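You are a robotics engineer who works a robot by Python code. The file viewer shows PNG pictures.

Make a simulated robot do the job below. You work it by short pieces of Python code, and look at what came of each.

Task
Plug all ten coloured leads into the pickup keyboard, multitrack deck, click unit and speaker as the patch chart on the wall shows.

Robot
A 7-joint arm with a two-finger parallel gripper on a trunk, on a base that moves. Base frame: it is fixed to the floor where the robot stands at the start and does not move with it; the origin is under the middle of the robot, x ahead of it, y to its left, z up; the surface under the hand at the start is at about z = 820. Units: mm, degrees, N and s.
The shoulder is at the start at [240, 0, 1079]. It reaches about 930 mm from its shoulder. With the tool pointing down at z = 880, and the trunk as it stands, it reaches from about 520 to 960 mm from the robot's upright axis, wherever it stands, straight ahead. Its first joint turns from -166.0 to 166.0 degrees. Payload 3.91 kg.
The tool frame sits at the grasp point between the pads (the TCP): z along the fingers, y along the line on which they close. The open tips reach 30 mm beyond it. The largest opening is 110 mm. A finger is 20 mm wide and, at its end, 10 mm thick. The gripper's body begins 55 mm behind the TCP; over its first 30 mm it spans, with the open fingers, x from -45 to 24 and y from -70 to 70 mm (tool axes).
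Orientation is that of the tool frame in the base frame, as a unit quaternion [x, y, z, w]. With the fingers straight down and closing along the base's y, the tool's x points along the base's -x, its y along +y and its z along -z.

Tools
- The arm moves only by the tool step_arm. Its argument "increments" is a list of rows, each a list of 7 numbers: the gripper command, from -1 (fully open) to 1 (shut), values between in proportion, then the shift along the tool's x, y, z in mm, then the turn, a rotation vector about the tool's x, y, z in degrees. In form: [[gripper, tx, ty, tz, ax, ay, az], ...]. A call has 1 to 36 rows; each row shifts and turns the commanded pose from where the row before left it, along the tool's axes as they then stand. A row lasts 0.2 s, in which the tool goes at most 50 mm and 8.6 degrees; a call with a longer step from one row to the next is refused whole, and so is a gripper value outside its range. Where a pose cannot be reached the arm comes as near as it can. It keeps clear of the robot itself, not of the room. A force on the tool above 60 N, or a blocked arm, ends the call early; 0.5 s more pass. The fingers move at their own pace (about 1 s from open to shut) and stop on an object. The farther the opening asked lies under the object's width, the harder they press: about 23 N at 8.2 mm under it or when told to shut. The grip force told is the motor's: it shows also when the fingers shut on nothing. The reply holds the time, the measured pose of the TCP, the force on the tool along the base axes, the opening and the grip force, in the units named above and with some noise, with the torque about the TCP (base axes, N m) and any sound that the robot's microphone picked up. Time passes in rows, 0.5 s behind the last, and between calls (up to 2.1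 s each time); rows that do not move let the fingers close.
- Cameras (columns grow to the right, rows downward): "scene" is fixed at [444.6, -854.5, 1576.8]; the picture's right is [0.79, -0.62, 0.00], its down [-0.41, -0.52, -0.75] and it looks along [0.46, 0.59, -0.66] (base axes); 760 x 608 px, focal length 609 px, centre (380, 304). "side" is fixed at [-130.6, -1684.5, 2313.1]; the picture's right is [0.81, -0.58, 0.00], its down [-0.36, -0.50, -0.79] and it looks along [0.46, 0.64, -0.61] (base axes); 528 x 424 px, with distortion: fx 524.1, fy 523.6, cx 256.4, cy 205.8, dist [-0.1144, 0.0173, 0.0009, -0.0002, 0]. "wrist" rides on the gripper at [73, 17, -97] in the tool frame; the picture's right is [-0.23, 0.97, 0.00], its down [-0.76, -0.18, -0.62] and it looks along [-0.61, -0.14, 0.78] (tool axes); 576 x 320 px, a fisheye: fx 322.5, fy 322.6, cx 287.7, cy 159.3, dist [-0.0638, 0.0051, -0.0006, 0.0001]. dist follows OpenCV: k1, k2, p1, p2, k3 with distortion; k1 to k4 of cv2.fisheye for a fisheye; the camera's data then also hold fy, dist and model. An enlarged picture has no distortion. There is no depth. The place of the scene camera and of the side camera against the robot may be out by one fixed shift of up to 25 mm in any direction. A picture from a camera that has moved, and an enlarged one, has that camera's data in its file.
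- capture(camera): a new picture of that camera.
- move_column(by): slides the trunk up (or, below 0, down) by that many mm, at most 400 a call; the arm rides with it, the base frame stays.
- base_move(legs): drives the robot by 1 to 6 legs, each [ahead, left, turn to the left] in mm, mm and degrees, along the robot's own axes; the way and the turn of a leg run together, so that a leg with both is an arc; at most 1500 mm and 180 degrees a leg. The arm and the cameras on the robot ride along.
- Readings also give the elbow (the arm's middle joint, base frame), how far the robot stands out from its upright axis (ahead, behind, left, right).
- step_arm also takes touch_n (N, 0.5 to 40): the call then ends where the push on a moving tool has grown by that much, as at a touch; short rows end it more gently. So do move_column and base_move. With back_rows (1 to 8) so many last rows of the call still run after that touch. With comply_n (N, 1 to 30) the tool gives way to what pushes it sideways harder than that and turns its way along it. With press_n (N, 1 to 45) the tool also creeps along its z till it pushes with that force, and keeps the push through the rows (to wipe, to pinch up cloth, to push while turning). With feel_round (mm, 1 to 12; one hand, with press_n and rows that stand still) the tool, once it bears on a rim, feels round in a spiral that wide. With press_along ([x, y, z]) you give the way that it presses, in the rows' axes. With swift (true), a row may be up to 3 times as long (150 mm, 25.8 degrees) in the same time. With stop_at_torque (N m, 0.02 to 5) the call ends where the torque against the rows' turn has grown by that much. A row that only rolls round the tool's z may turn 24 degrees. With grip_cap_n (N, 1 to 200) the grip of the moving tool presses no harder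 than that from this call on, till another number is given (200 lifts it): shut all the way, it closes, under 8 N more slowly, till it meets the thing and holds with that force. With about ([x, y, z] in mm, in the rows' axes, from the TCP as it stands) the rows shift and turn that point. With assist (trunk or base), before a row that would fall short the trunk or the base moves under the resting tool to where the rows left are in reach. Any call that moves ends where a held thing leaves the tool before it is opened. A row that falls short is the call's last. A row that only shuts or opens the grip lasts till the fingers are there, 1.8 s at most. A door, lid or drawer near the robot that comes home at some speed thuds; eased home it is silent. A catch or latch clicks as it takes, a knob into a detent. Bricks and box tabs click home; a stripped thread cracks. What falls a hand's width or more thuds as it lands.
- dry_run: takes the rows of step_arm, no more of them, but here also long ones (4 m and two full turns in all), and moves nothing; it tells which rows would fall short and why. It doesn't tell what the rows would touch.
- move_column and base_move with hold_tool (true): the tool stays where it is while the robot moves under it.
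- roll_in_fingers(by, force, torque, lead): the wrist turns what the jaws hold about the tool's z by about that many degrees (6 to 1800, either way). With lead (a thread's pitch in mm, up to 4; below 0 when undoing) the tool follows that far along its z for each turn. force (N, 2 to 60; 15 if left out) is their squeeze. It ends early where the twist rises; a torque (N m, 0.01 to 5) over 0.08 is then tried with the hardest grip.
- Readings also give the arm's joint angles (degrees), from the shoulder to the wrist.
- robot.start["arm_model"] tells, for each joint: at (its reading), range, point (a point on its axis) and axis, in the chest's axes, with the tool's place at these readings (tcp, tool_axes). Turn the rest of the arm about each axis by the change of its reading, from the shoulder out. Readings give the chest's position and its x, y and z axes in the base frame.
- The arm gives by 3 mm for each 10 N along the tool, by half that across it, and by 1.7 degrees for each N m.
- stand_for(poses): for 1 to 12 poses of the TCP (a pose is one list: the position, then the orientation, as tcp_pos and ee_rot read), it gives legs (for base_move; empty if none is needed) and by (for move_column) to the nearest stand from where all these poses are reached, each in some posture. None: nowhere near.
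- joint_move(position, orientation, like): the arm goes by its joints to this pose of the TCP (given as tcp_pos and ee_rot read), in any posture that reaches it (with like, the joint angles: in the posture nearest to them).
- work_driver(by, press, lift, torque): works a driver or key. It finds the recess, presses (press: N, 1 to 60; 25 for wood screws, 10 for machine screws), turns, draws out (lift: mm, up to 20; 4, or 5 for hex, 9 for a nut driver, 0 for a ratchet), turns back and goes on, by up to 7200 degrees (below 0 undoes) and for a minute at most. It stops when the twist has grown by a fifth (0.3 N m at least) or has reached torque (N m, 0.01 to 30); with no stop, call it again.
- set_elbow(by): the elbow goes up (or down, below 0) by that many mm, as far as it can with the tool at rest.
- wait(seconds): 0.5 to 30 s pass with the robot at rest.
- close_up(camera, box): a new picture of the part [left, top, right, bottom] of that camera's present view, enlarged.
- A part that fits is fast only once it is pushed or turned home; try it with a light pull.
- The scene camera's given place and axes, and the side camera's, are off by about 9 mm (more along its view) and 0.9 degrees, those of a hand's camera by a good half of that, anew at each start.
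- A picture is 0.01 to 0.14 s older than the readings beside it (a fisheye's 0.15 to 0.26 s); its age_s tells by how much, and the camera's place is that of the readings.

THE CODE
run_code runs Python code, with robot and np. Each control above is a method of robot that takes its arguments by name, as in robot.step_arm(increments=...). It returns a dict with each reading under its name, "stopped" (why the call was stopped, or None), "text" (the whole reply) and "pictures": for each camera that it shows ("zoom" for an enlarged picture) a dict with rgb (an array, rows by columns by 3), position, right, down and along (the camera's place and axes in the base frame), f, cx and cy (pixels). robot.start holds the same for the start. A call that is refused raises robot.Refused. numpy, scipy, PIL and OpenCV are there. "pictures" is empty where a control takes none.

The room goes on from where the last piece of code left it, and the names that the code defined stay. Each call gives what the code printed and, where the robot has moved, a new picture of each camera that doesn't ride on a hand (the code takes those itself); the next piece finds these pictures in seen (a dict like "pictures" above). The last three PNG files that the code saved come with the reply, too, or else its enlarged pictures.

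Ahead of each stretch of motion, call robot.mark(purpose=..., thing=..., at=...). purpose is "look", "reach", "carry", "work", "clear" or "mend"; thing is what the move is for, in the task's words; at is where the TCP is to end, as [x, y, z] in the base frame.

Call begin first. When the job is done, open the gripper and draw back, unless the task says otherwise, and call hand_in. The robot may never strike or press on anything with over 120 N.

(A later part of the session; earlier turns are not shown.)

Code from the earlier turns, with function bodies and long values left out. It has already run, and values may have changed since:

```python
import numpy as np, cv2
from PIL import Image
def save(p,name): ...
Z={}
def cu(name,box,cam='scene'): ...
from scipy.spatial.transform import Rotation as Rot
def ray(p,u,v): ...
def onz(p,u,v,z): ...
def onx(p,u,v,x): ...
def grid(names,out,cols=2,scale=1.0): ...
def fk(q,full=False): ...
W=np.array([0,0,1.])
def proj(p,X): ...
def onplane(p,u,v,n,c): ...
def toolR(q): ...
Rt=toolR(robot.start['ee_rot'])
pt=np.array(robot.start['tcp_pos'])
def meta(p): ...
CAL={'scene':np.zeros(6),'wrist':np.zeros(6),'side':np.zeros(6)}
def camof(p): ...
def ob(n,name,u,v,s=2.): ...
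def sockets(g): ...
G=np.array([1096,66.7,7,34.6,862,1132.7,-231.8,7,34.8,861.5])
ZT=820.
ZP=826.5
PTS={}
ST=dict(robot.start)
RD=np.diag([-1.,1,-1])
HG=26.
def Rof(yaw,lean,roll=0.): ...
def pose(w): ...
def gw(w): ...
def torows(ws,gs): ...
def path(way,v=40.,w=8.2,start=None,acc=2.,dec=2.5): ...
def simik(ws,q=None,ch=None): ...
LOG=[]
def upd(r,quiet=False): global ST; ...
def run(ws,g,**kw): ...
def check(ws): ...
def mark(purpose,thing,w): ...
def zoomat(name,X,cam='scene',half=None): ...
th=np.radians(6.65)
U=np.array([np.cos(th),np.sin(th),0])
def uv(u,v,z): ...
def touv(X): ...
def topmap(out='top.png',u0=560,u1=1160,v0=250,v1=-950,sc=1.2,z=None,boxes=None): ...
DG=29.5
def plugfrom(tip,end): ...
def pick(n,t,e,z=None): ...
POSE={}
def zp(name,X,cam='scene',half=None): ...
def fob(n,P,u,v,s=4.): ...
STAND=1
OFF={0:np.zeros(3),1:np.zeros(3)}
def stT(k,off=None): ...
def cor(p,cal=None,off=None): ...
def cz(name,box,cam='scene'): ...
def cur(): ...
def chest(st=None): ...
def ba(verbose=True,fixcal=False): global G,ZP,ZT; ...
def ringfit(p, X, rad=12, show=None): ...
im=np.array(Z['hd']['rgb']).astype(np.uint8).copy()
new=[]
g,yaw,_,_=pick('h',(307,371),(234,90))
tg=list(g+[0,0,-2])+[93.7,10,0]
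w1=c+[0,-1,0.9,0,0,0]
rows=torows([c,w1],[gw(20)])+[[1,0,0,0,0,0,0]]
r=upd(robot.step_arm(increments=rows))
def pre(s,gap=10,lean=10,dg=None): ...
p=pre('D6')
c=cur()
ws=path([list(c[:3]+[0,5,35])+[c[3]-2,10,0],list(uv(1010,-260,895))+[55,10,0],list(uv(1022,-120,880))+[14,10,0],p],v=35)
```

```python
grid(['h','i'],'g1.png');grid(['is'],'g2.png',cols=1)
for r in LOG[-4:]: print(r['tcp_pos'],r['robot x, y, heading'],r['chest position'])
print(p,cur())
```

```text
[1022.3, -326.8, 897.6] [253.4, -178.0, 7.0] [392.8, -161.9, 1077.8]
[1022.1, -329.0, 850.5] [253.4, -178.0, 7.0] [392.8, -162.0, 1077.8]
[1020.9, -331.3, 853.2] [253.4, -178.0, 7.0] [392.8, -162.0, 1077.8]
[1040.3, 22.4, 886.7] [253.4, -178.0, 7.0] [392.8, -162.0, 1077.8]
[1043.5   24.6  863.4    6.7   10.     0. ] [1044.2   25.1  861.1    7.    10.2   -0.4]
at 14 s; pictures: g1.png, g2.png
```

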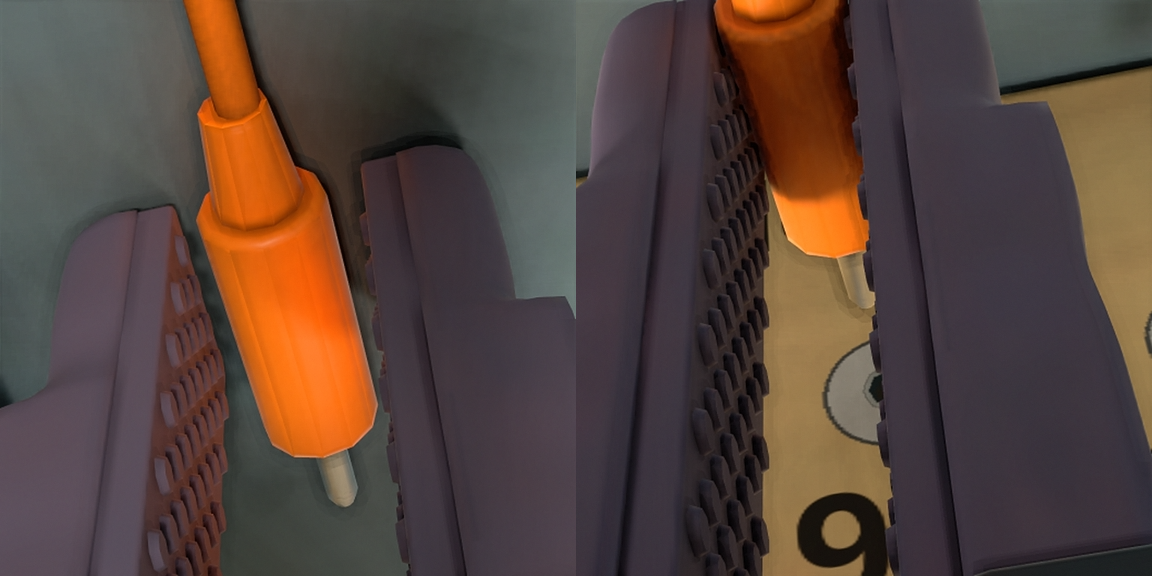

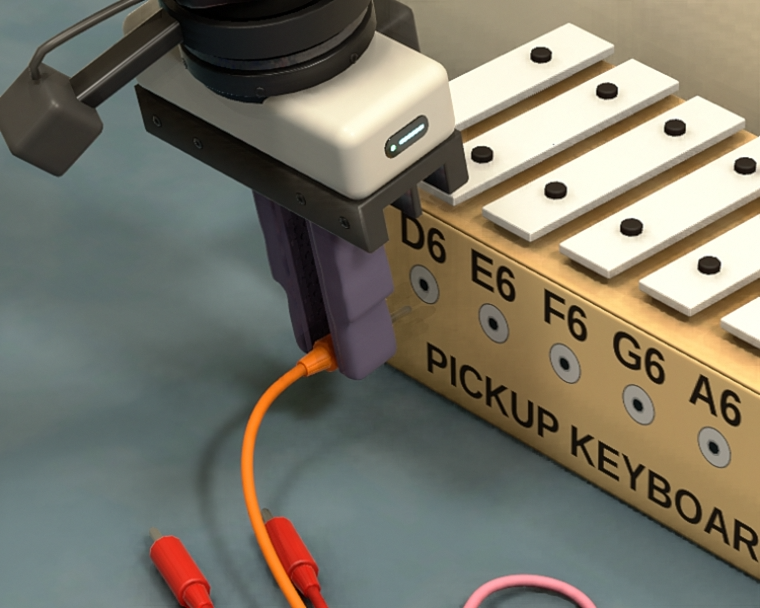

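```python
def tri(obs):
    A=np.zeros((3,3));b=np.zeros(3);rs=[]
    for n,u,v in obs:
        o,d=ray(cor(Z[n]),u,v);wt=3 if camof(Z[n])=='wrist' else 1;M=(np.eye(3)-np.outer(d,d));A+=M*wt;b+=M@o*wt;rs.append((o,M))
    X=np.linalg.solve(A,b);return X,[round(float(np.linalg.norm(M@(X-o))),1) for o,M in rs]
tip,e1=tri([('i',290,306),('is',411,310)]);so,e2=tri([('i',307,389),('is',424,285)])
print(touv(tip),e1,touv(so),e2,touv(sockets(G)['SD6']),'rel',touv(so-tip),touv(cur()))
for n in ['wr','h','i']:
    t,R=POSE[n];print(R.T@(np.array(Z[n]['position'])-t))
for r in LOG:
    c=np.array(r['chest position']);Rc=np.array(r['chest axes']).T
    Rg=np.stack([Z['i']['right'],Z['i']['down'],Z['i']['along']],1)
    print(np.array(r['tcp_pos'])-(c+Rc@fk(np.array(r['joint angles']))[0]))
pc=cor(Z['i']);t,R=POSE['i']
for h in [24,26,28]:
    o,d=ray(pc,290,306);c=cur();X=onz(pc,290,306,c[2]+26-h);print(h,touv(X-c[:3]))
```

```text
[1072.5  -96.7  856.4] [0.2, 0.7] [1079.   -96.5  863.2] [0.1, 0.2] [1078.8  -96.4  863.4] rel [6.4 0.2 6.8] [1040.1  -96.   861.1]
[ 70.6  16.7 -98. ]
[ 72.7  17.9 -96.8]
[ 74.   16.3 -96.3]
[-0.8  0.3 -0.1]
[ 0.9 -0.7  0.6]
[ 0.6  1.2 -0.6]
[-0.7 -0.5  0.8]
[-0.6  0.5  1.7]
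24 [25.   0.2  2. ]
26 [27.3 -0.1  0. ]
28 [29.6 -0.4 -2. ]
at 14 s; pictures: none, as the robot has not moved
```

```python
zp('i2',cur()[:3]+U*5,'wrist',half=80);zp('is2',cur()[:3]+U*10,half=35);grid(['i2','is2'],'g1.png')
def camtcp(p):
    # tool pose from the camera's given pose and the nominal mount
    Rc=np.stack([p['right'],p['down'],p['along']],1);return Rc
p0=robot.start['pictures']['wrist'];RM=toolR(robot.start['ee_rot']).T@camtcp(p0)
with np.printoptions(precision=3):
  print(RM)
  for n,i in [('wr',0),('h',3),('i',4)]:
    r=LOG[i];c=np.array(r['chest position']);Rc=np.array(r['chest axes']).T;t,R=fk(np.array(r['joint angles']));t=c+Rc@t;R=Rc@R
    print(R.T@(np.array(Z[n]['position'])-t),np.degrees(Rot.from_matrix(RM.T@R.T@camtcp(Z[n])).as_rotvec()),np.degrees(Rot.from_matrix(RM.T@POSE[n][1].T@camtcp(Z[n])).as_rotvec()))
  print(Z['i']['position'],Z['i2']['position'],Z['i']['along'],Z['i2']['along'])
```

```text
[[-0.228 -0.762 -0.606]
 [ 0.974 -0.178 -0.142]
 [-0.    -0.622  0.783]]
[ 71.625  17.2   -97.792] [-0.153 -0.039  0.051] [-0.    -0.027 -0.024]
[ 73.218  18.634 -97.529] [-0.146 -0.118  0.102] [-0.05  -0.141 -0.026]
[ 74.069  16.917 -98.1  ] [ 0.086  0.055 -0.12 ] [0.009 0.119 0.014]
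[949.   28.2 968.2] [949.   28.2 968.2] [ 0.748 -0.053 -0.662] [ 0.748 -0.053 -0.662]
at 14 s; pictures: g1.png
```

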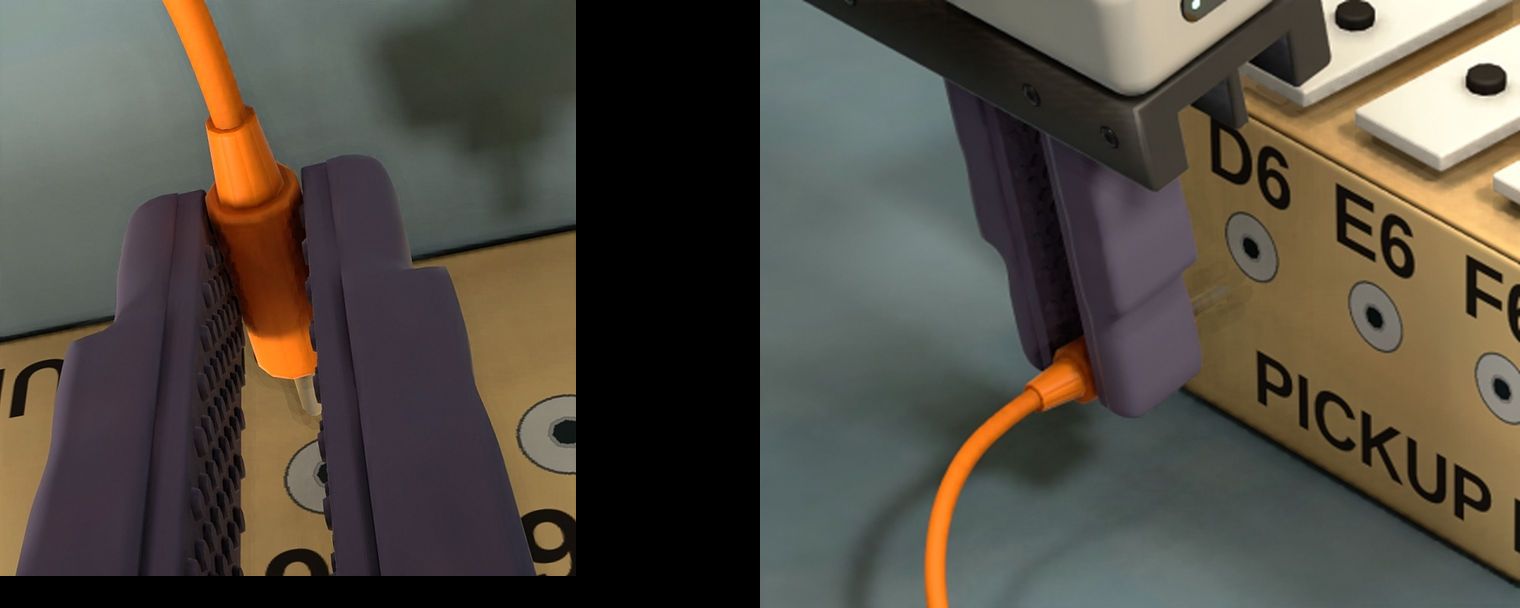

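```python
tip,e1=tri([('i2',313,414),('is2',466,289)]);end,e3=tri([('i2',230,118),('is2',274,398)]);so,e2=tri([('i2',328,476),('is2',491,247)])
print(touv(tip),e1,touv(end),e3,touv(so),e2,plugfrom(tip,end))
for n,o,i in [('finger rear corner far',('i2',203,190),('is2',284,370))]: print(touv(tri([o,i])[0]),tri([o,i])[1],touv(pose(cur())[0]+pose(cur())[1]@[10,5.4,30]))
```

```text
[1071.6  -96.8  857.3] [0.1, 0.3] [1019.9  -97.   855.9] [0.1, 0.3] [1079.1  -96.4  863.6] [0.1, 0.3] (array([1046.5,   24.4,  856.5]), np.float64(6.876752813140212), np.float64(1.6017080960089798), np.float64(51.766431552475))
[1021.4 -100.8  865.2] [0.6, 1.7] [1030.9  -90.7  855.4]
at 14 s; pictures: none, as the robot has not moved
```

```python
t,R=pose(cur())
X,e=tri([('i2',301,167),('is2',284,370)]);print(touv(X),e,touv(t+R@[10,5.4,30]))
X,e=tri([('i2',203,190),('is2',340,404)]);print(touv(X),e,touv(t+R@[10,-5.4,30]))
im=np.array(Z['is2']['rgb']).astype(np.uint8).copy();im2=np.array(Z['i2']['rgb']).astype(np.uint8).copy()
for P in [(x,y,30) for x in(10,-10) for y in (5.4,-5.4,-13.4,13.4)]:
    for I,n in ((im,'is2'),(im2,'i2')): cv2.drawMarker(I,tuple(proj(cor(Z[n]),t+R@np.array(P))[0].round().astype(int).tolist()),(0,255,0),0,8)
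Z['t1']={'rgb':im};Z['t2']={'rgb':im2};grid(['t2','t1'],'g1.png')
```

```text
[1028.9  -90.4  855.2] [0.0, 0.1] [1030.9  -90.7  855.4]
[1031.6 -103.3  852.2] [0.0, 0.0] [1031.  -101.5  855.4]
at 14 s; pictures: g1.png
```

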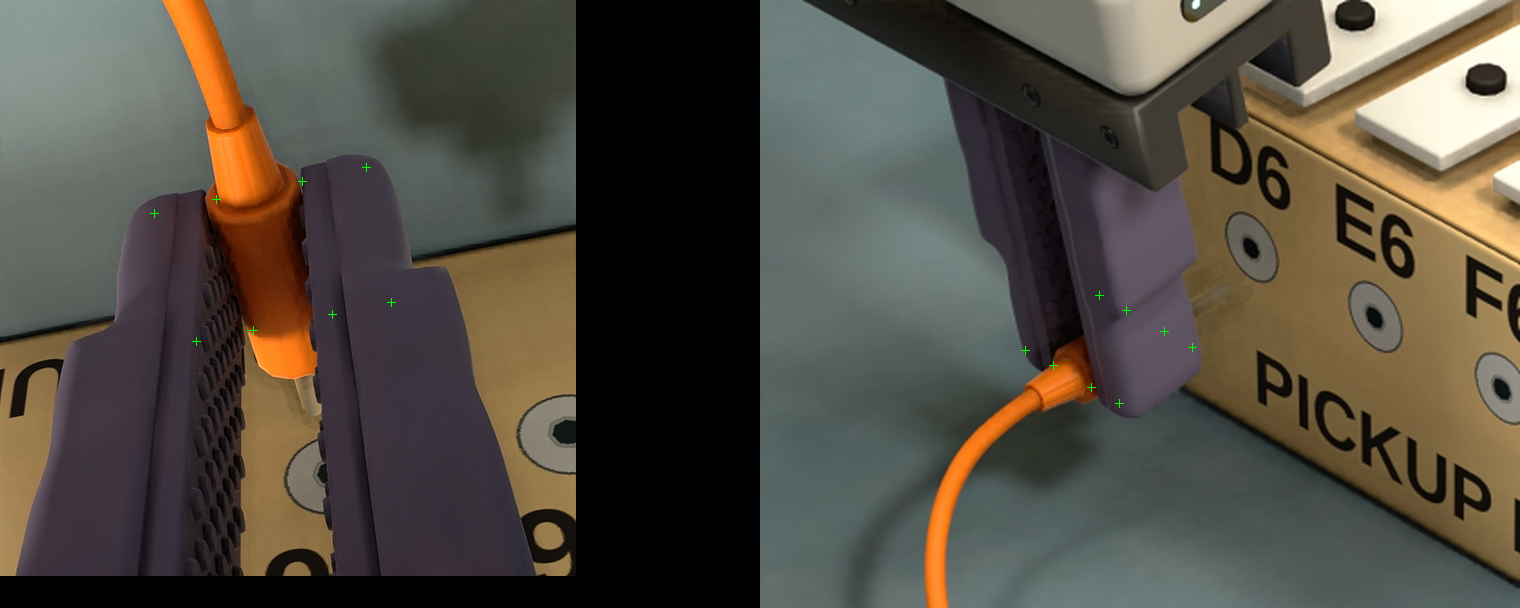

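```python
def relrows(ds,g):
    # ds: world-frame steps (3) or with turns (6: + dyaw,dlean,droll)
    ws=[cur()]
    for d in ds: ws.append(ws[-1]+np.array(list(d)+[0]*(6-len(d)),float))
    return torows(ws,[g]*len(ds) if np.isscalar(g) else g)
c0=cur();rel=so-tip;lat=rel-U*(rel@U);gap=rel@U
mark('work','orange plug into keyboard D6',list(c0[:3]+rel+U*14)+list(c0[3:]))
ds=[lat*.6+U*1,lat*.4+U*2]+[U*2.5]*8
r=upd(robot.step_arm(increments=relrows(ds,1),touch_n=10));print(r['text']);print('went',touv(cur()[:3]-c0[:3]),'gap',gap)
zp('i2',cur()[:3]+U*5,'wrist',half=80);zp('is2',cur()[:3]+U*10,half=35);grid(['i2','is2'],'g1.png')
```

```text
t 16.2 stop stopped in row 10: the force on the tool changed by as much as was asked; the commanded pose now lies on the row's line, as far along as the tool got G [1061.5   27.4  865.3    7.1    9.9   -0.2] F [-1.8, 1.0, -0.7] w 10.8 23.0 q [-55.5, 98.6, 96.4, 90.3, 87.0, 75.4, 145.0] elb 1126.5 []
time: 16.2
tcp_pos: [1057.7, 24.6, 890.9]
ee_rot: [-0.062, 0.994, 0.004, 0.086]
wrist_force: [-1.8, 1.0, -0.7]
torque: [-0.01, 0.06, 0.01]
width: 10.8
finger_force: 23.0
joint angles: [-55.5, 98.6, 96.4, 90.3, 87.0, 75.4, 145.0]
elbow: [686.4, 152.2, 1126.5]
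joints allow a turn about the tool's z of: [20.0, -320.0]
trunk travel left (down, up): [-593.0, 89.0]
robot x, y, heading: [253.5, -178.0, 7.0]
stands out: [857.0, 340.0, 347.0, 340.0]
chest position: [392.9, -162.0, 1077.8]
chest axes: [[0.9924, 0.1229, 0.0], [-0.1229, 0.9924, 0.0], [0.0, 0.0, 1.0]]
stopped in row 10: the force on the tool changed by as much as was asked; the commanded pose now lies on the row's line, as far along as the tool got
went [17.4  0.3  4.2] gap 7.433856385134451
at 16 s; pictures: scene, side, g1.png
```

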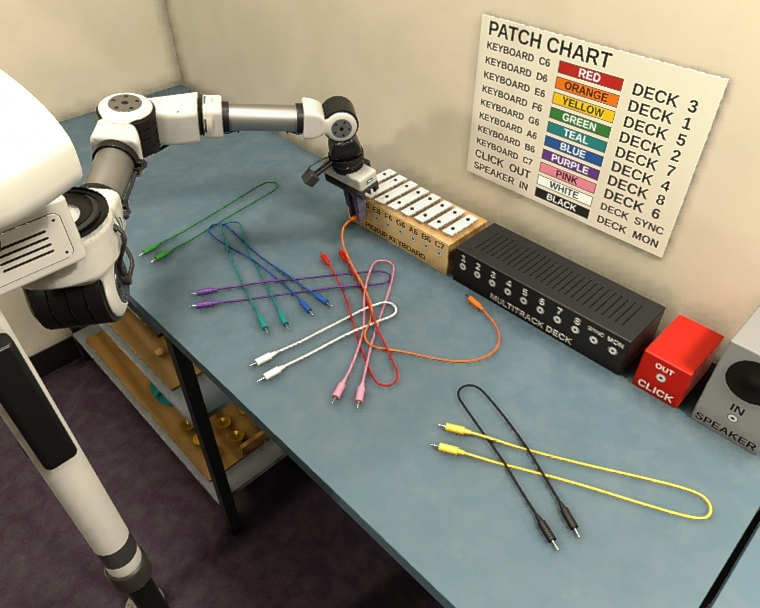

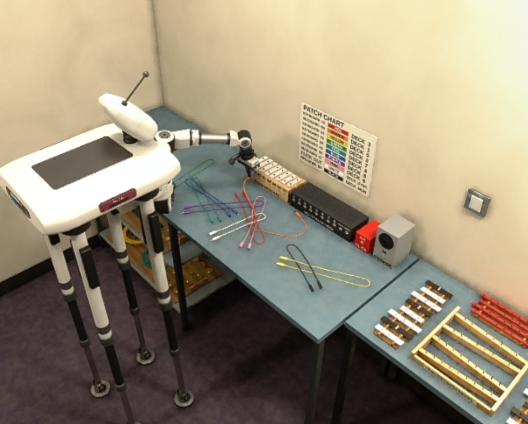

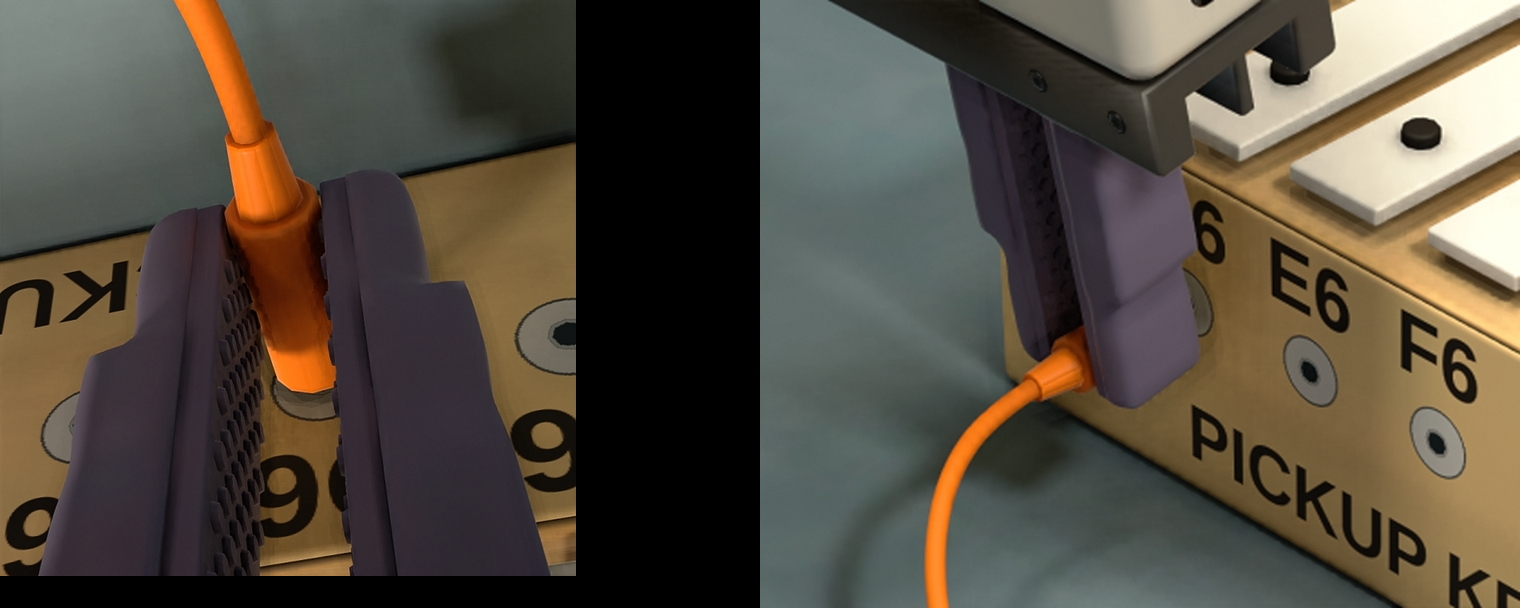

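```python
r=upd(robot.step_arm(increments=relrows([U*1.5]*5+[U*0]*2,1),touch_n=22));print(r['text']);print('went',touv(cur()[:3]-c0[:3]),'gap',gap)
zp('i2',cur()[:3]+U*5,'wrist',half=80);zp('is2',cur()[:3]+U*10,half=35);grid(['i2','is2'],'g1.png')
```

```text
t 17.8 stop None G [1065.7   29.   865.4    6.9    9.3   -0.2] F [-8.9, 0.8, -1.4] w 10.8 23.0 q [-54.7, 98.3, 96.3, 88.6, 86.4, 75.9, 146.4] elb 1126.4 ['mean force: [-9.47, 0.18, -2.05]', 'heard: snap']
time: 17.8
tcp_pos: [1062.2, 26.3, 891.1]
ee_rot: [-0.06, 0.995, 0.003, 0.081]
wrist_force: [-8.9, 0.8, -1.4]
mean force: [-9.47, 0.18, -2.05]
torque: [0.02, 0.29, 0.05]
width: 10.8
finger_force: 23.0
joint angles: [-54.7, 98.3, 96.3, 88.6, 86.4, 75.9, 146.4]
elbow: [689.3, 146.5, 1126.4]
joints allow a turn about the tool's z of: [20.0, -320.0]
trunk travel left (down, up): [-593.0, 89.0]
robot x, y, heading: [253.4, -178.0, 7.0]
stands out: [862.0, 340.0, 343.0, 340.0]
chest position: [392.5, -161.9, 1077.9]
chest axes: [[0.9924, 0.123, 0.0004], [-0.123, 0.9924, -0.0001], [-0.0004, 0.0, 1.0]]
heard: snap
went [21.8  1.4  4.3] gap 7.433856385134451
at 18 s; pictures: scene, side, g1.png
```

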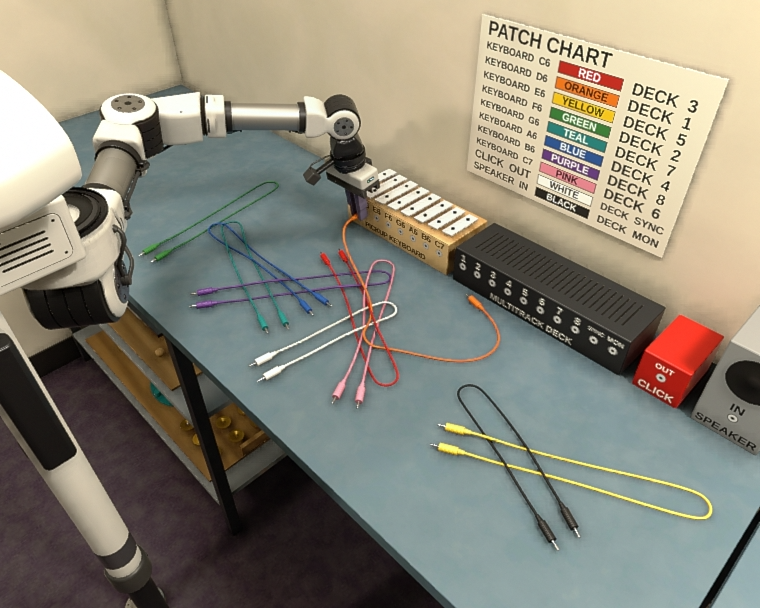

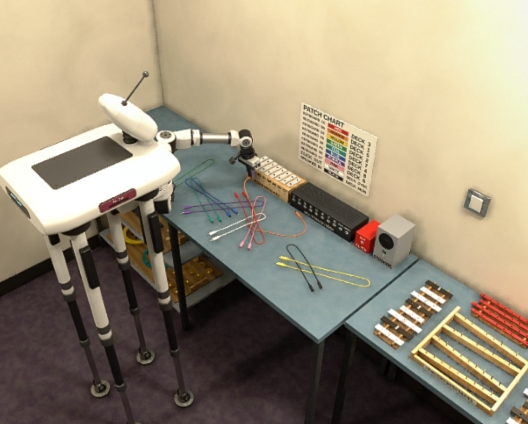

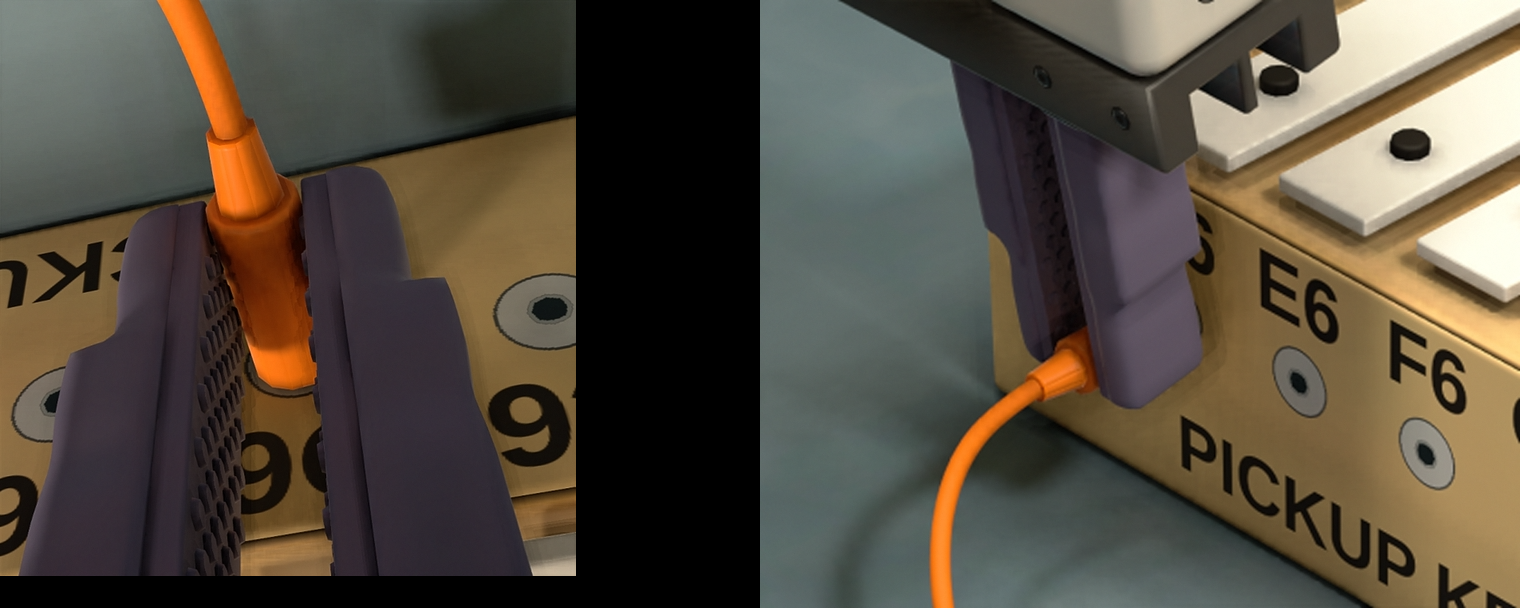

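```python
r=upd(robot.step_arm(increments=relrows([-U*2,-U*2,U*0,U*0],1)))
zp('o',[1060,-350,826]);grid(['o'],'g1.png',cols=1);topmap()
```

```text
t 18.7 stop None G [1065.7   29.   865.1    6.9   10.    -0.4] F [1.6, 2.3, -2.9] w 10.8 23.2 q [-55.2, 98.4, 96.3, 89.5, 86.9, 75.3, 145.9] elb 1129.7 ['mean force: [1.54, 2.37, -2.74]']
at 19 s; pictures: scene, side, g1.png, top.png
```

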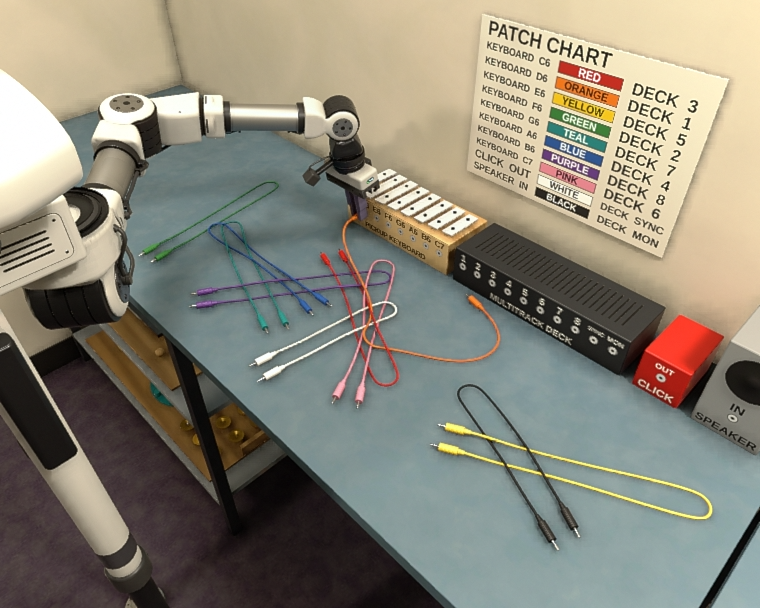

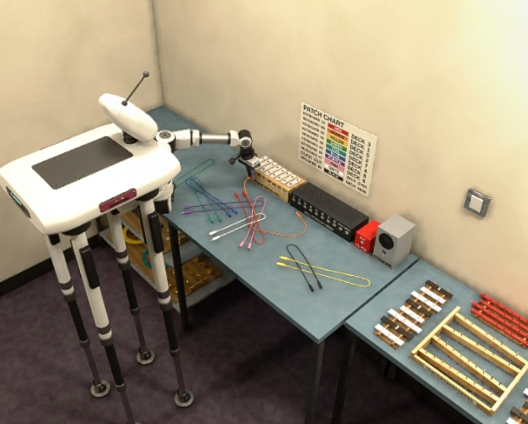

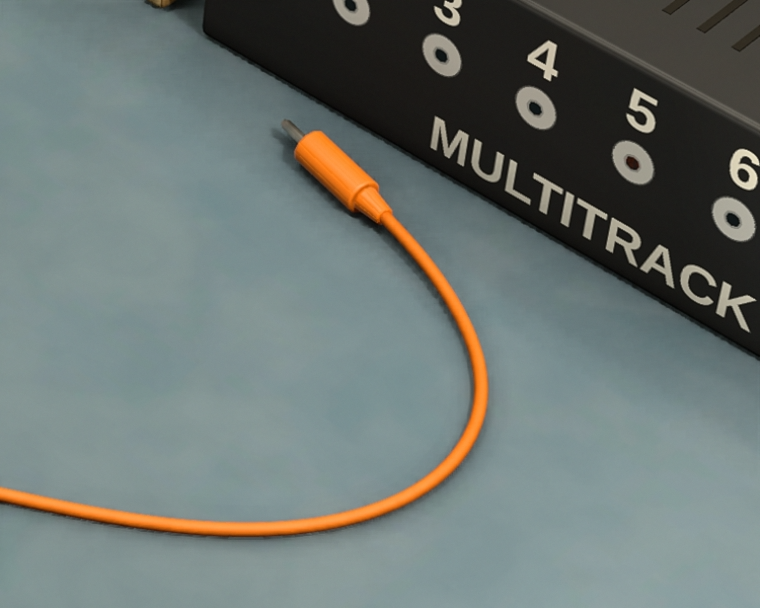

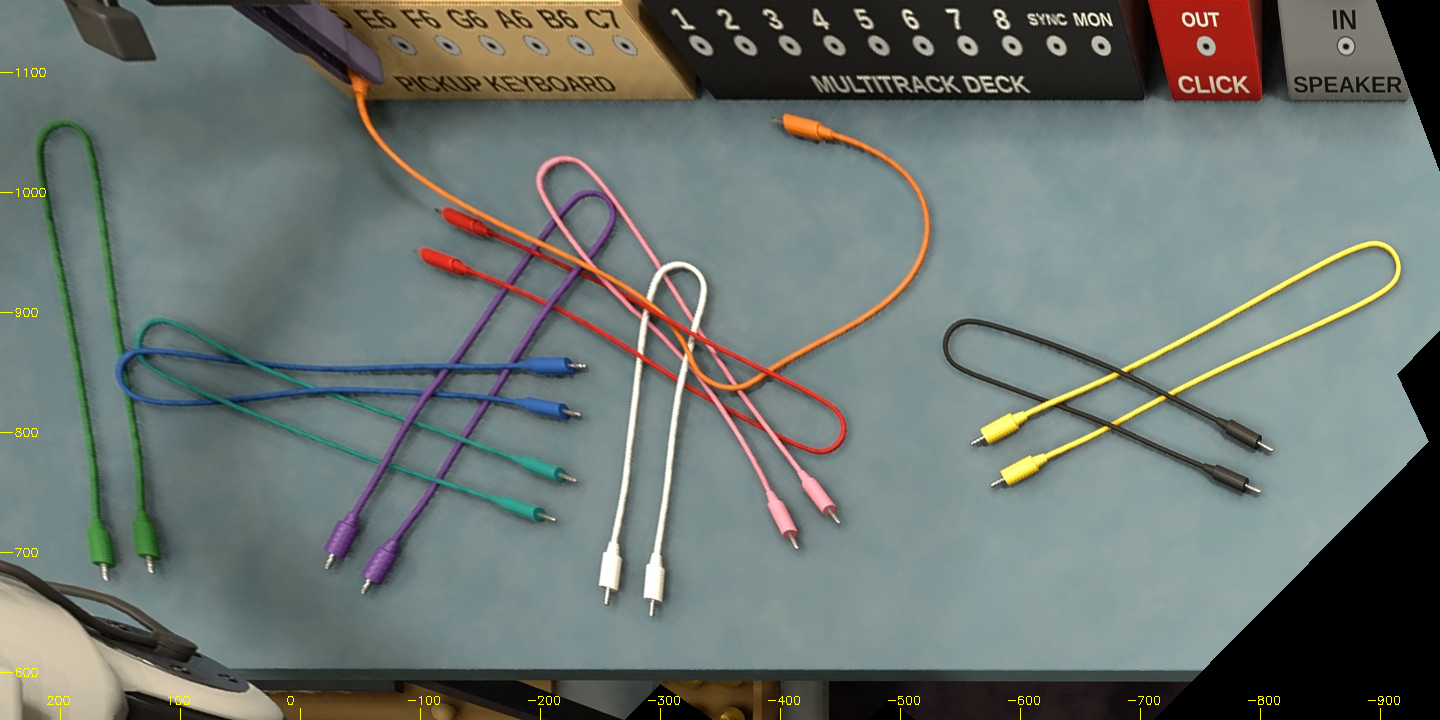

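```python
def Rof(yaw,lean,roll=0.): return Rot.from_euler('ZXY',[yaw,roll,-lean],degrees=True).as_matrix()@RD
def wof(t,R):
    e=Rot.from_matrix(R@RD).as_euler('ZXY',degrees=True);yaw=e[0]
    q=ST['joint angles'];_,_,P,A=fk(np.array(q,float),True);az=np.degrees(np.arctan2(A[4][1],A[4][0]))+ST['robot x, y, heading'][2]
    yaw+=360*np.round((180+az-q[6]-yaw)/360)
    Rs,ts=stT(STAND)
    return np.concatenate([Rs@(t+R@[0,0,HG])+ts,[yaw+OFF[STAND][2],-e[2],e[1]]])
def read():
    a=wof(np.array(ST['tcp_pos']),toolR(ST['ee_rot']));c=np.array(ST['chest position']);Rc=np.array(ST['chest axes']).T
    t,R=fk(np.array(ST['joint angles'],float));b=wof(c+Rc@t,Rc@R);return (a+b)/2
def camw(p):
    R=camtcp(p)@RM.T;u,s,vt=np.linalg.svd(R);R=u@vt;return wof(np.array(p['position'])-R@[72.6,17.2,-97.3],R)
def cur():
    return (2*read()+camw(robot.capture(camera='wrist')['pictures']['wrist']))/3
print(read(),cur())
# finger outline on its side face (tool x=+10), from the start picture
pc=cor(dict(Z['w3'],stand=0))
for px in [(113,257),(175,243),(212,250),(262,290),(310,346),(388,347),(450,390),(510,455),(574,498)]:
    o,d=ray(pc,*px);o=Rt.T@(o-pt);d=Rt.T@d;print(o+d*(10-o[0])/d[0]-[0,55.1,0])
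pc=cor(dict(Z['w6'],stand=0))
for px in [(1008-576,1420-1152),(1040-576,1420-1152),(1082-576,1445-1152)]:
    o,d=ray(pc,*px);o=Rt.T@(o-pt);d=Rt.T@d;print(o+d*(10-o[0])/d[0]-[0,55.1,0])
g,yaw,_,_=pick('o',(283,121),(387,217))
print(touv(onplane(cor(Z['deck']),56,97,U,1079)),touv(onplane(cor(Z['kb']),57,135,U,1079)),touv(onz(cor(Z['o']),207,36,ZT)),touv(onz(cor(Z['o']),759,358,ZT)))
```

```text
[1065.7   28.6  865.3    6.8   10.    -0.3] [1065.4   28.4  864.9    6.8   10.    -0.3]
[10.   0.7 29.4]
[10.   7.3 29.5]
[10.   9.7 25.9]
[10.  10.2 15. ]
[10.   9.2  2.9]
[10.  14.4  0.1]
[10.  15.1 -8.2]
[ 10.   14.  -18.1]
[ 10.   14.6 -24.3]
[ 10.    6.2 -40.4]
[ 10.   13.5 -42.4]
[ 10.   15.9 -52.6]
o (array([1093. , -299.9,  825.1]), np.float64(82.74915436468119), np.float64(0.0), np.float64(52.474955123987215)) uv [1050.9 -424.4  825.1]
[1079.  -346.4  896.4] [1079.   -42.4  893.4] [1079.3 -347.1  819.3] [1079.2 -558.4  819.3]
at 19 s; pictures: none, as the robot has not moved
```

```python
def release_to(way,width,thing,nextthing,v=40.,up=30,back=12,wrel=21):
    c=cur();a=c.copy();a[:3]+=W*up-U*back
    ws=path([a]+way,v=v)
    if not check(ws): return None
    # 'clear' covers opening and the first rise, all in one flowing call
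    gs=[gw(wrel) if (w[2]<c[2]+up-5 and i<5) else gw(width) for i,w in enumerate(ws[1:])]
    mark('clear',thing,a);upd(robot.step_arm(increments=[[gw(wrel),0,0,0,0,0,0]]),True)
    mark('reach',nextthing,way[-1]);return run(ws,gs)
nrm=np.array([-np.sin(np.radians(yaw)),np.cos(np.radians(yaw)),0])
hov=list(g+[0,0,32]+nrm*5)+[yaw,5,-5]
release_to([list(uv(1020,-260,915))+[48,7,-2],list(uv(1030,-410,890))+[yaw-4,5,-5],hov],22,'orange plug in keyboard D6','orange lead, second plug')
zp('h',g,'wrist',half=80);zp('hs',g+[0,0,25]);grid(['h','hs'],'g1.png')
```

```text
13 rows; q end [ -15.   101.9  103.3   79.6   82.9   79.8   41.  1143.8    0. ] qmin [ -57.1   98.4   93.6   79.6   80.4   75.2   41.  1126.1] qmax [ -15.   107.   103.3   97.2   86.9   81.9  145.8 1179.1] | every row is in reach
t 22.7 stop None G [1087.1 -301.   858.3   82.6    5.1   -5. ] F [0.6, -0.8, 0.0] w 21.9 0.1 q [-14.8, 101.8, 103.0, 79.5, 83.0, 80.1, 41.0] elb 1143.4 []
at 23 s; pictures: scene, side, g1.png
```

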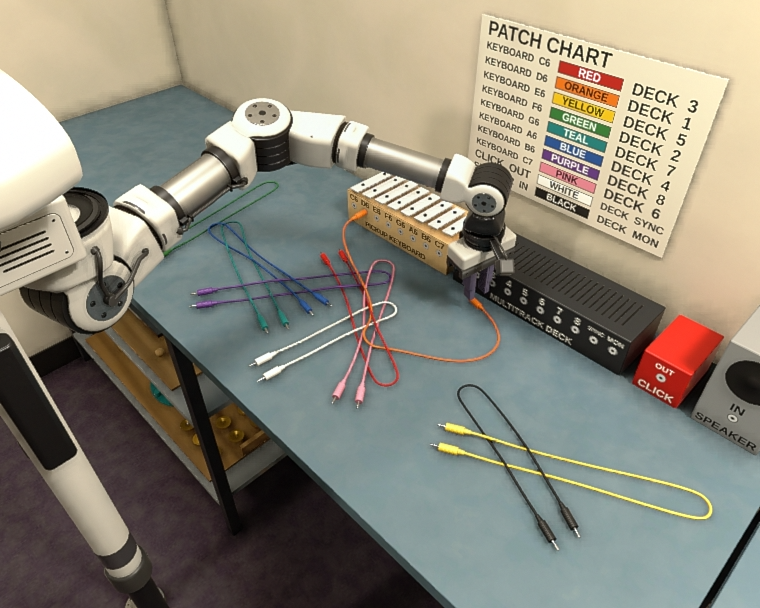

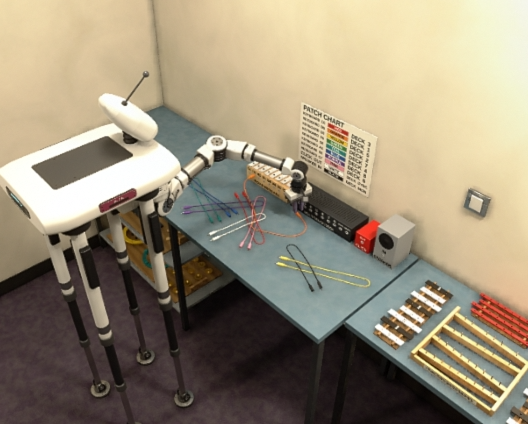

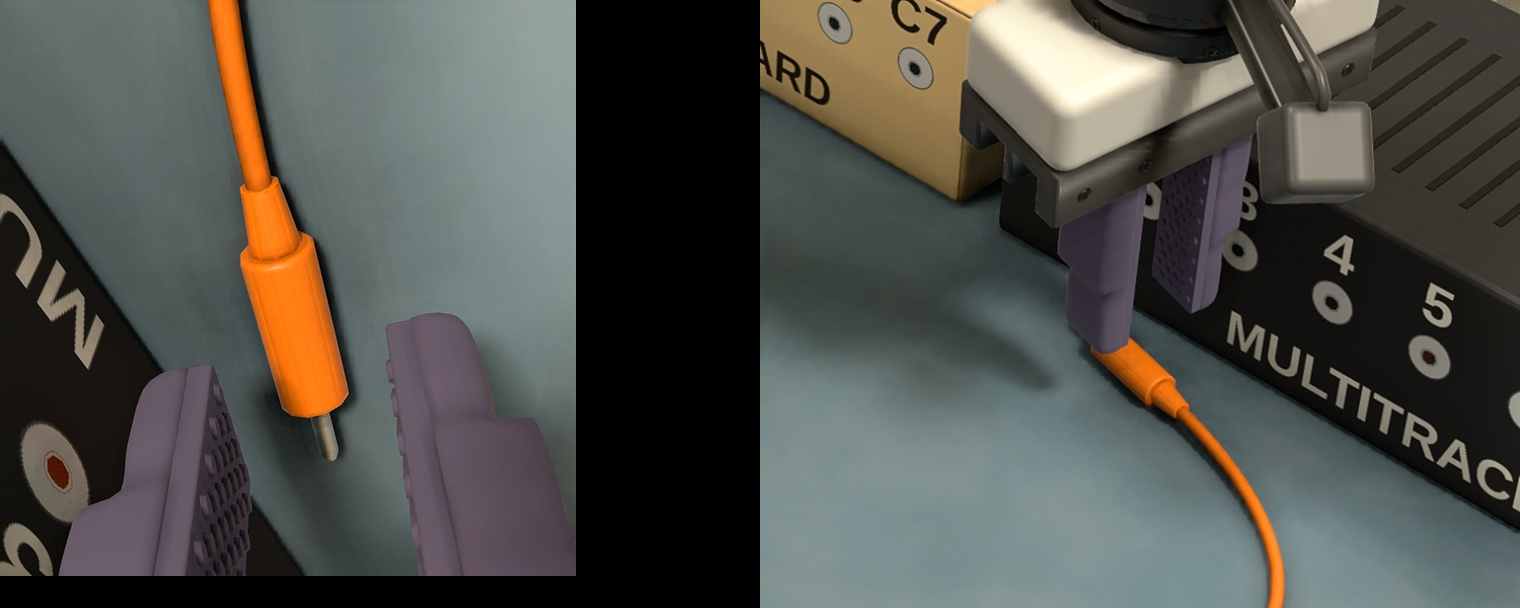

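```python
def descend(g,yaw,lean,roll,width,thing,side=0.,ztouch=True):
    nrm=np.array([-np.sin(np.radians(yaw)),np.cos(np.radians(yaw)),0]);g=g+nrm*side
    c=cur();yaw+=360*np.round((c[3]-yaw)/360)
    tg=[g[0],g[1],g[2]-3.5 if ztouch else g[2],yaw,lean,roll];mark('reach',thing,tg)
    ws=path([[g[0],g[1],g[2]+.45*(c[2]-g[2]),yaw,lean,roll],tg],v=5,dec=2.5,acc=1,start=c)
    return run(ws,gw(width),touch_n=2.5)
def grip():
    r=upd(robot.step_arm(increments=[[1,0,0,0,0,0,0]]));return 9<r['width']<14.5
g,yaw,_,_=pick('h',(332,460),(259,185))
r=descend(g,yaw,5,-5,22,'orange lead, second plug',side=1.)
print(cur())
if cur()[2]<826.5 and grip():
    c=cur();p=pre('1',lean=5,dg=31)+[0,0,2,0,0,0]
    ws=path([list(c[:3]-U*6+W*22)+[c[3]-3,5,-4],list(uv(1028,-385,868))+[35,5,0],p],v=30)
    if check(ws): mark('carry','orange lead to deck 1',p);run(ws,1)
zp('i2',cur()[:3]+U*5,'wrist',half=80);zp('is2',cur()[:3]+U*10,half=35);grid(['i2','is2'],'g1.png')
```

```text
h (array([1092.5, -299.6,  825.1]), np.float64(82.48304512710743), np.float64(0.0), np.float64(50.81432545847434)) uv [1050.4 -424.1  825.1]
t 25.1 stop stopped in row 10: the force on the tool changed by as much as was asked; the commanded pose now lies on the row's line, as far along as the tool got G [1092.5 -299.4  826.6   82.5    5.1   -5. ] F [-0.1, -0.5, 1.7] w 21.9 0.2 q [-14.1, 99.2, 105.0, 78.1, 84.9, 77.9, 41.3] elb 1124.7 []
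[1092.5 -299.4  826.6   82.5    5.1   -5. ]
at 25 s; pictures: scene, side, g1.png
```

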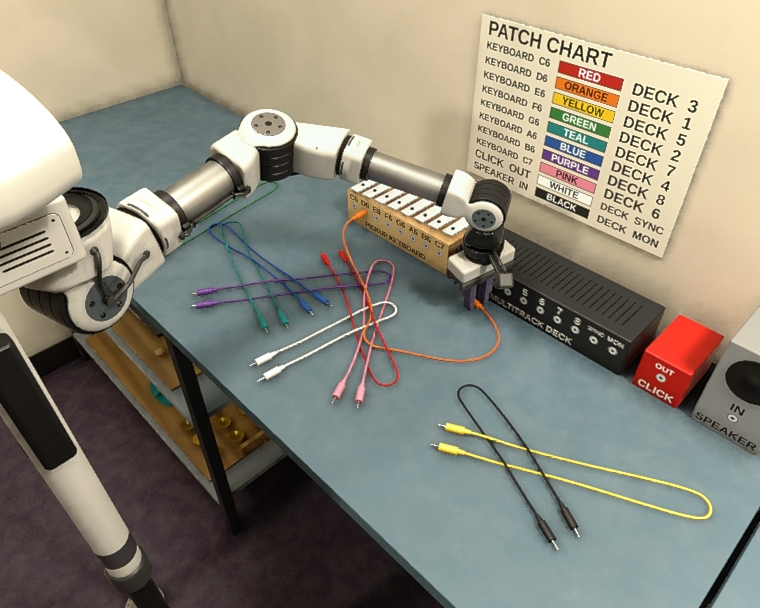

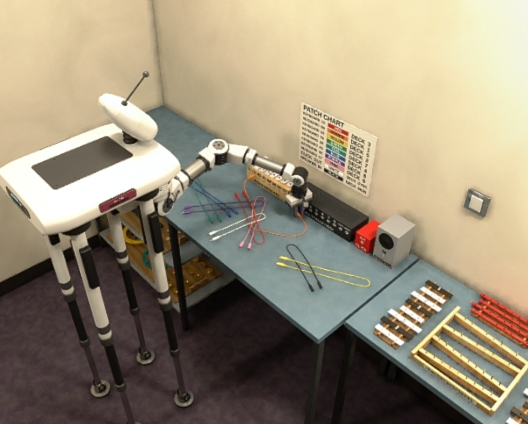

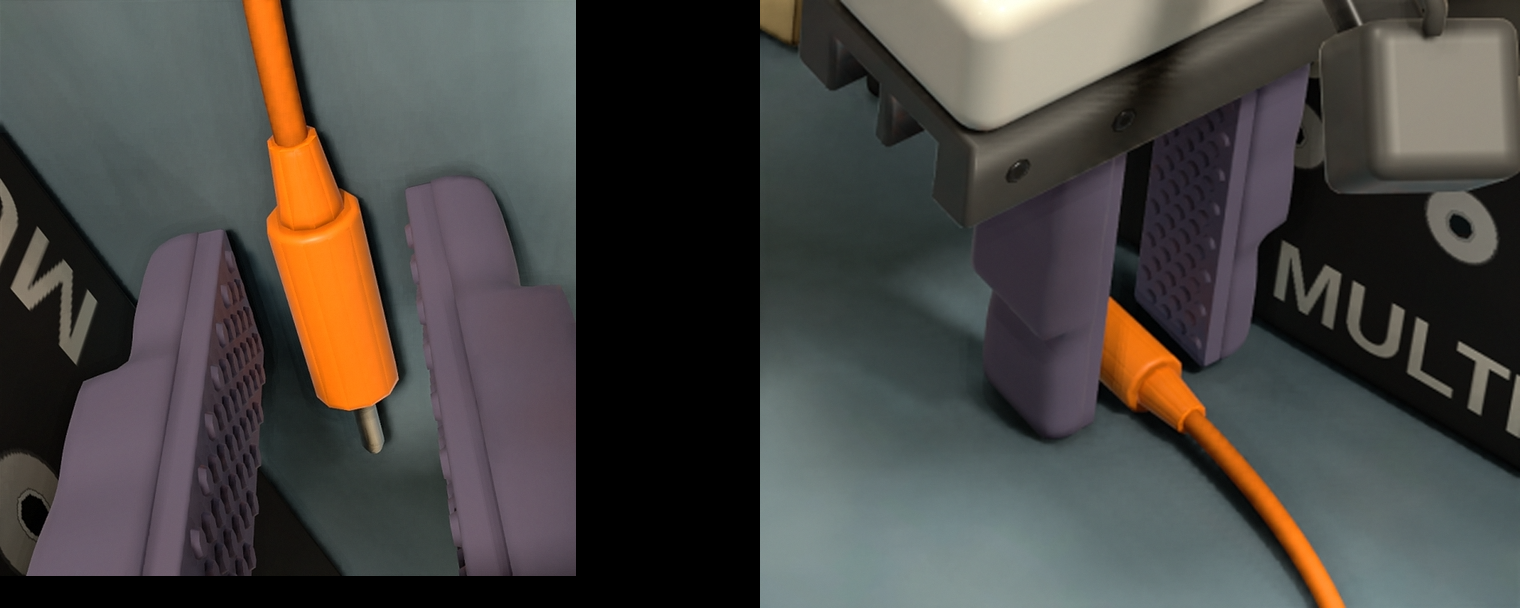

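```python
print(pick('i2',(375,453),(291,135)))
if grip():
    c=cur();p=pre('1',lean=5,dg=31)+[0,0,2,0,0,0]
    ws=path([list(c[:3]-U*6+W*22)+[c[3]-3,5,-4],list(uv(1028,-385,868))+[35,5,0],p],v=30)
    if check(ws): mark('carry','orange lead to deck 1',p);run(ws,1)
def inview(): zp('i2',cur()[:3]+U*8,'wrist',half=85);zp('is2',cur()[:3]+U*10,half=35);grid(['i2','is2'],'g1.png')
inview()
```

```text
i2 (array([1092.5, -297.8,  825.1]), np.float64(82.0730481863692), np.float64(0.0), np.float64(52.35284751611142)) uv [1050.7 -422.3  825.1]
(array([1092.5, -297.8,  825.1]), np.float64(82.0730481863692), np.float64(0.0), np.float64(52.35284751611142))
t 25.9 stop None G [1092.6 -298.7  826.5   82.5    5.1   -5. ] F [0.7, -0.3, -0.4] w 10.9 22.9 q [-14.2, 99.2, 105.0, 78.2, 84.9, 77.9, 41.4] elb 1127.8 ['mean force: [0.0, 0.02, 0.12]']
12 rows; q end [ -26.   100.1   98.1   87.2   83.8   80.1  120.  1136.3    0. ] qmin [ -26.    99.2   98.1   78.1   81.9   77.9   41.4 1126.4] qmax [ -14.2  101.9  105.    87.5   84.9   81.7  120.  1145.9] | every row is in reach
t 28.7 stop None G [1072.8 -243.8  865.5    6.7    5.    -0.2] F [1.1, -0.7, -0.3] w 10.9 23.0 q [-26.1, 100.0, 98.0, 87.1, 83.8, 80.0, 120.2] elb 1132.3 []
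at 29 s; pictures: scene, side, g1.png
```

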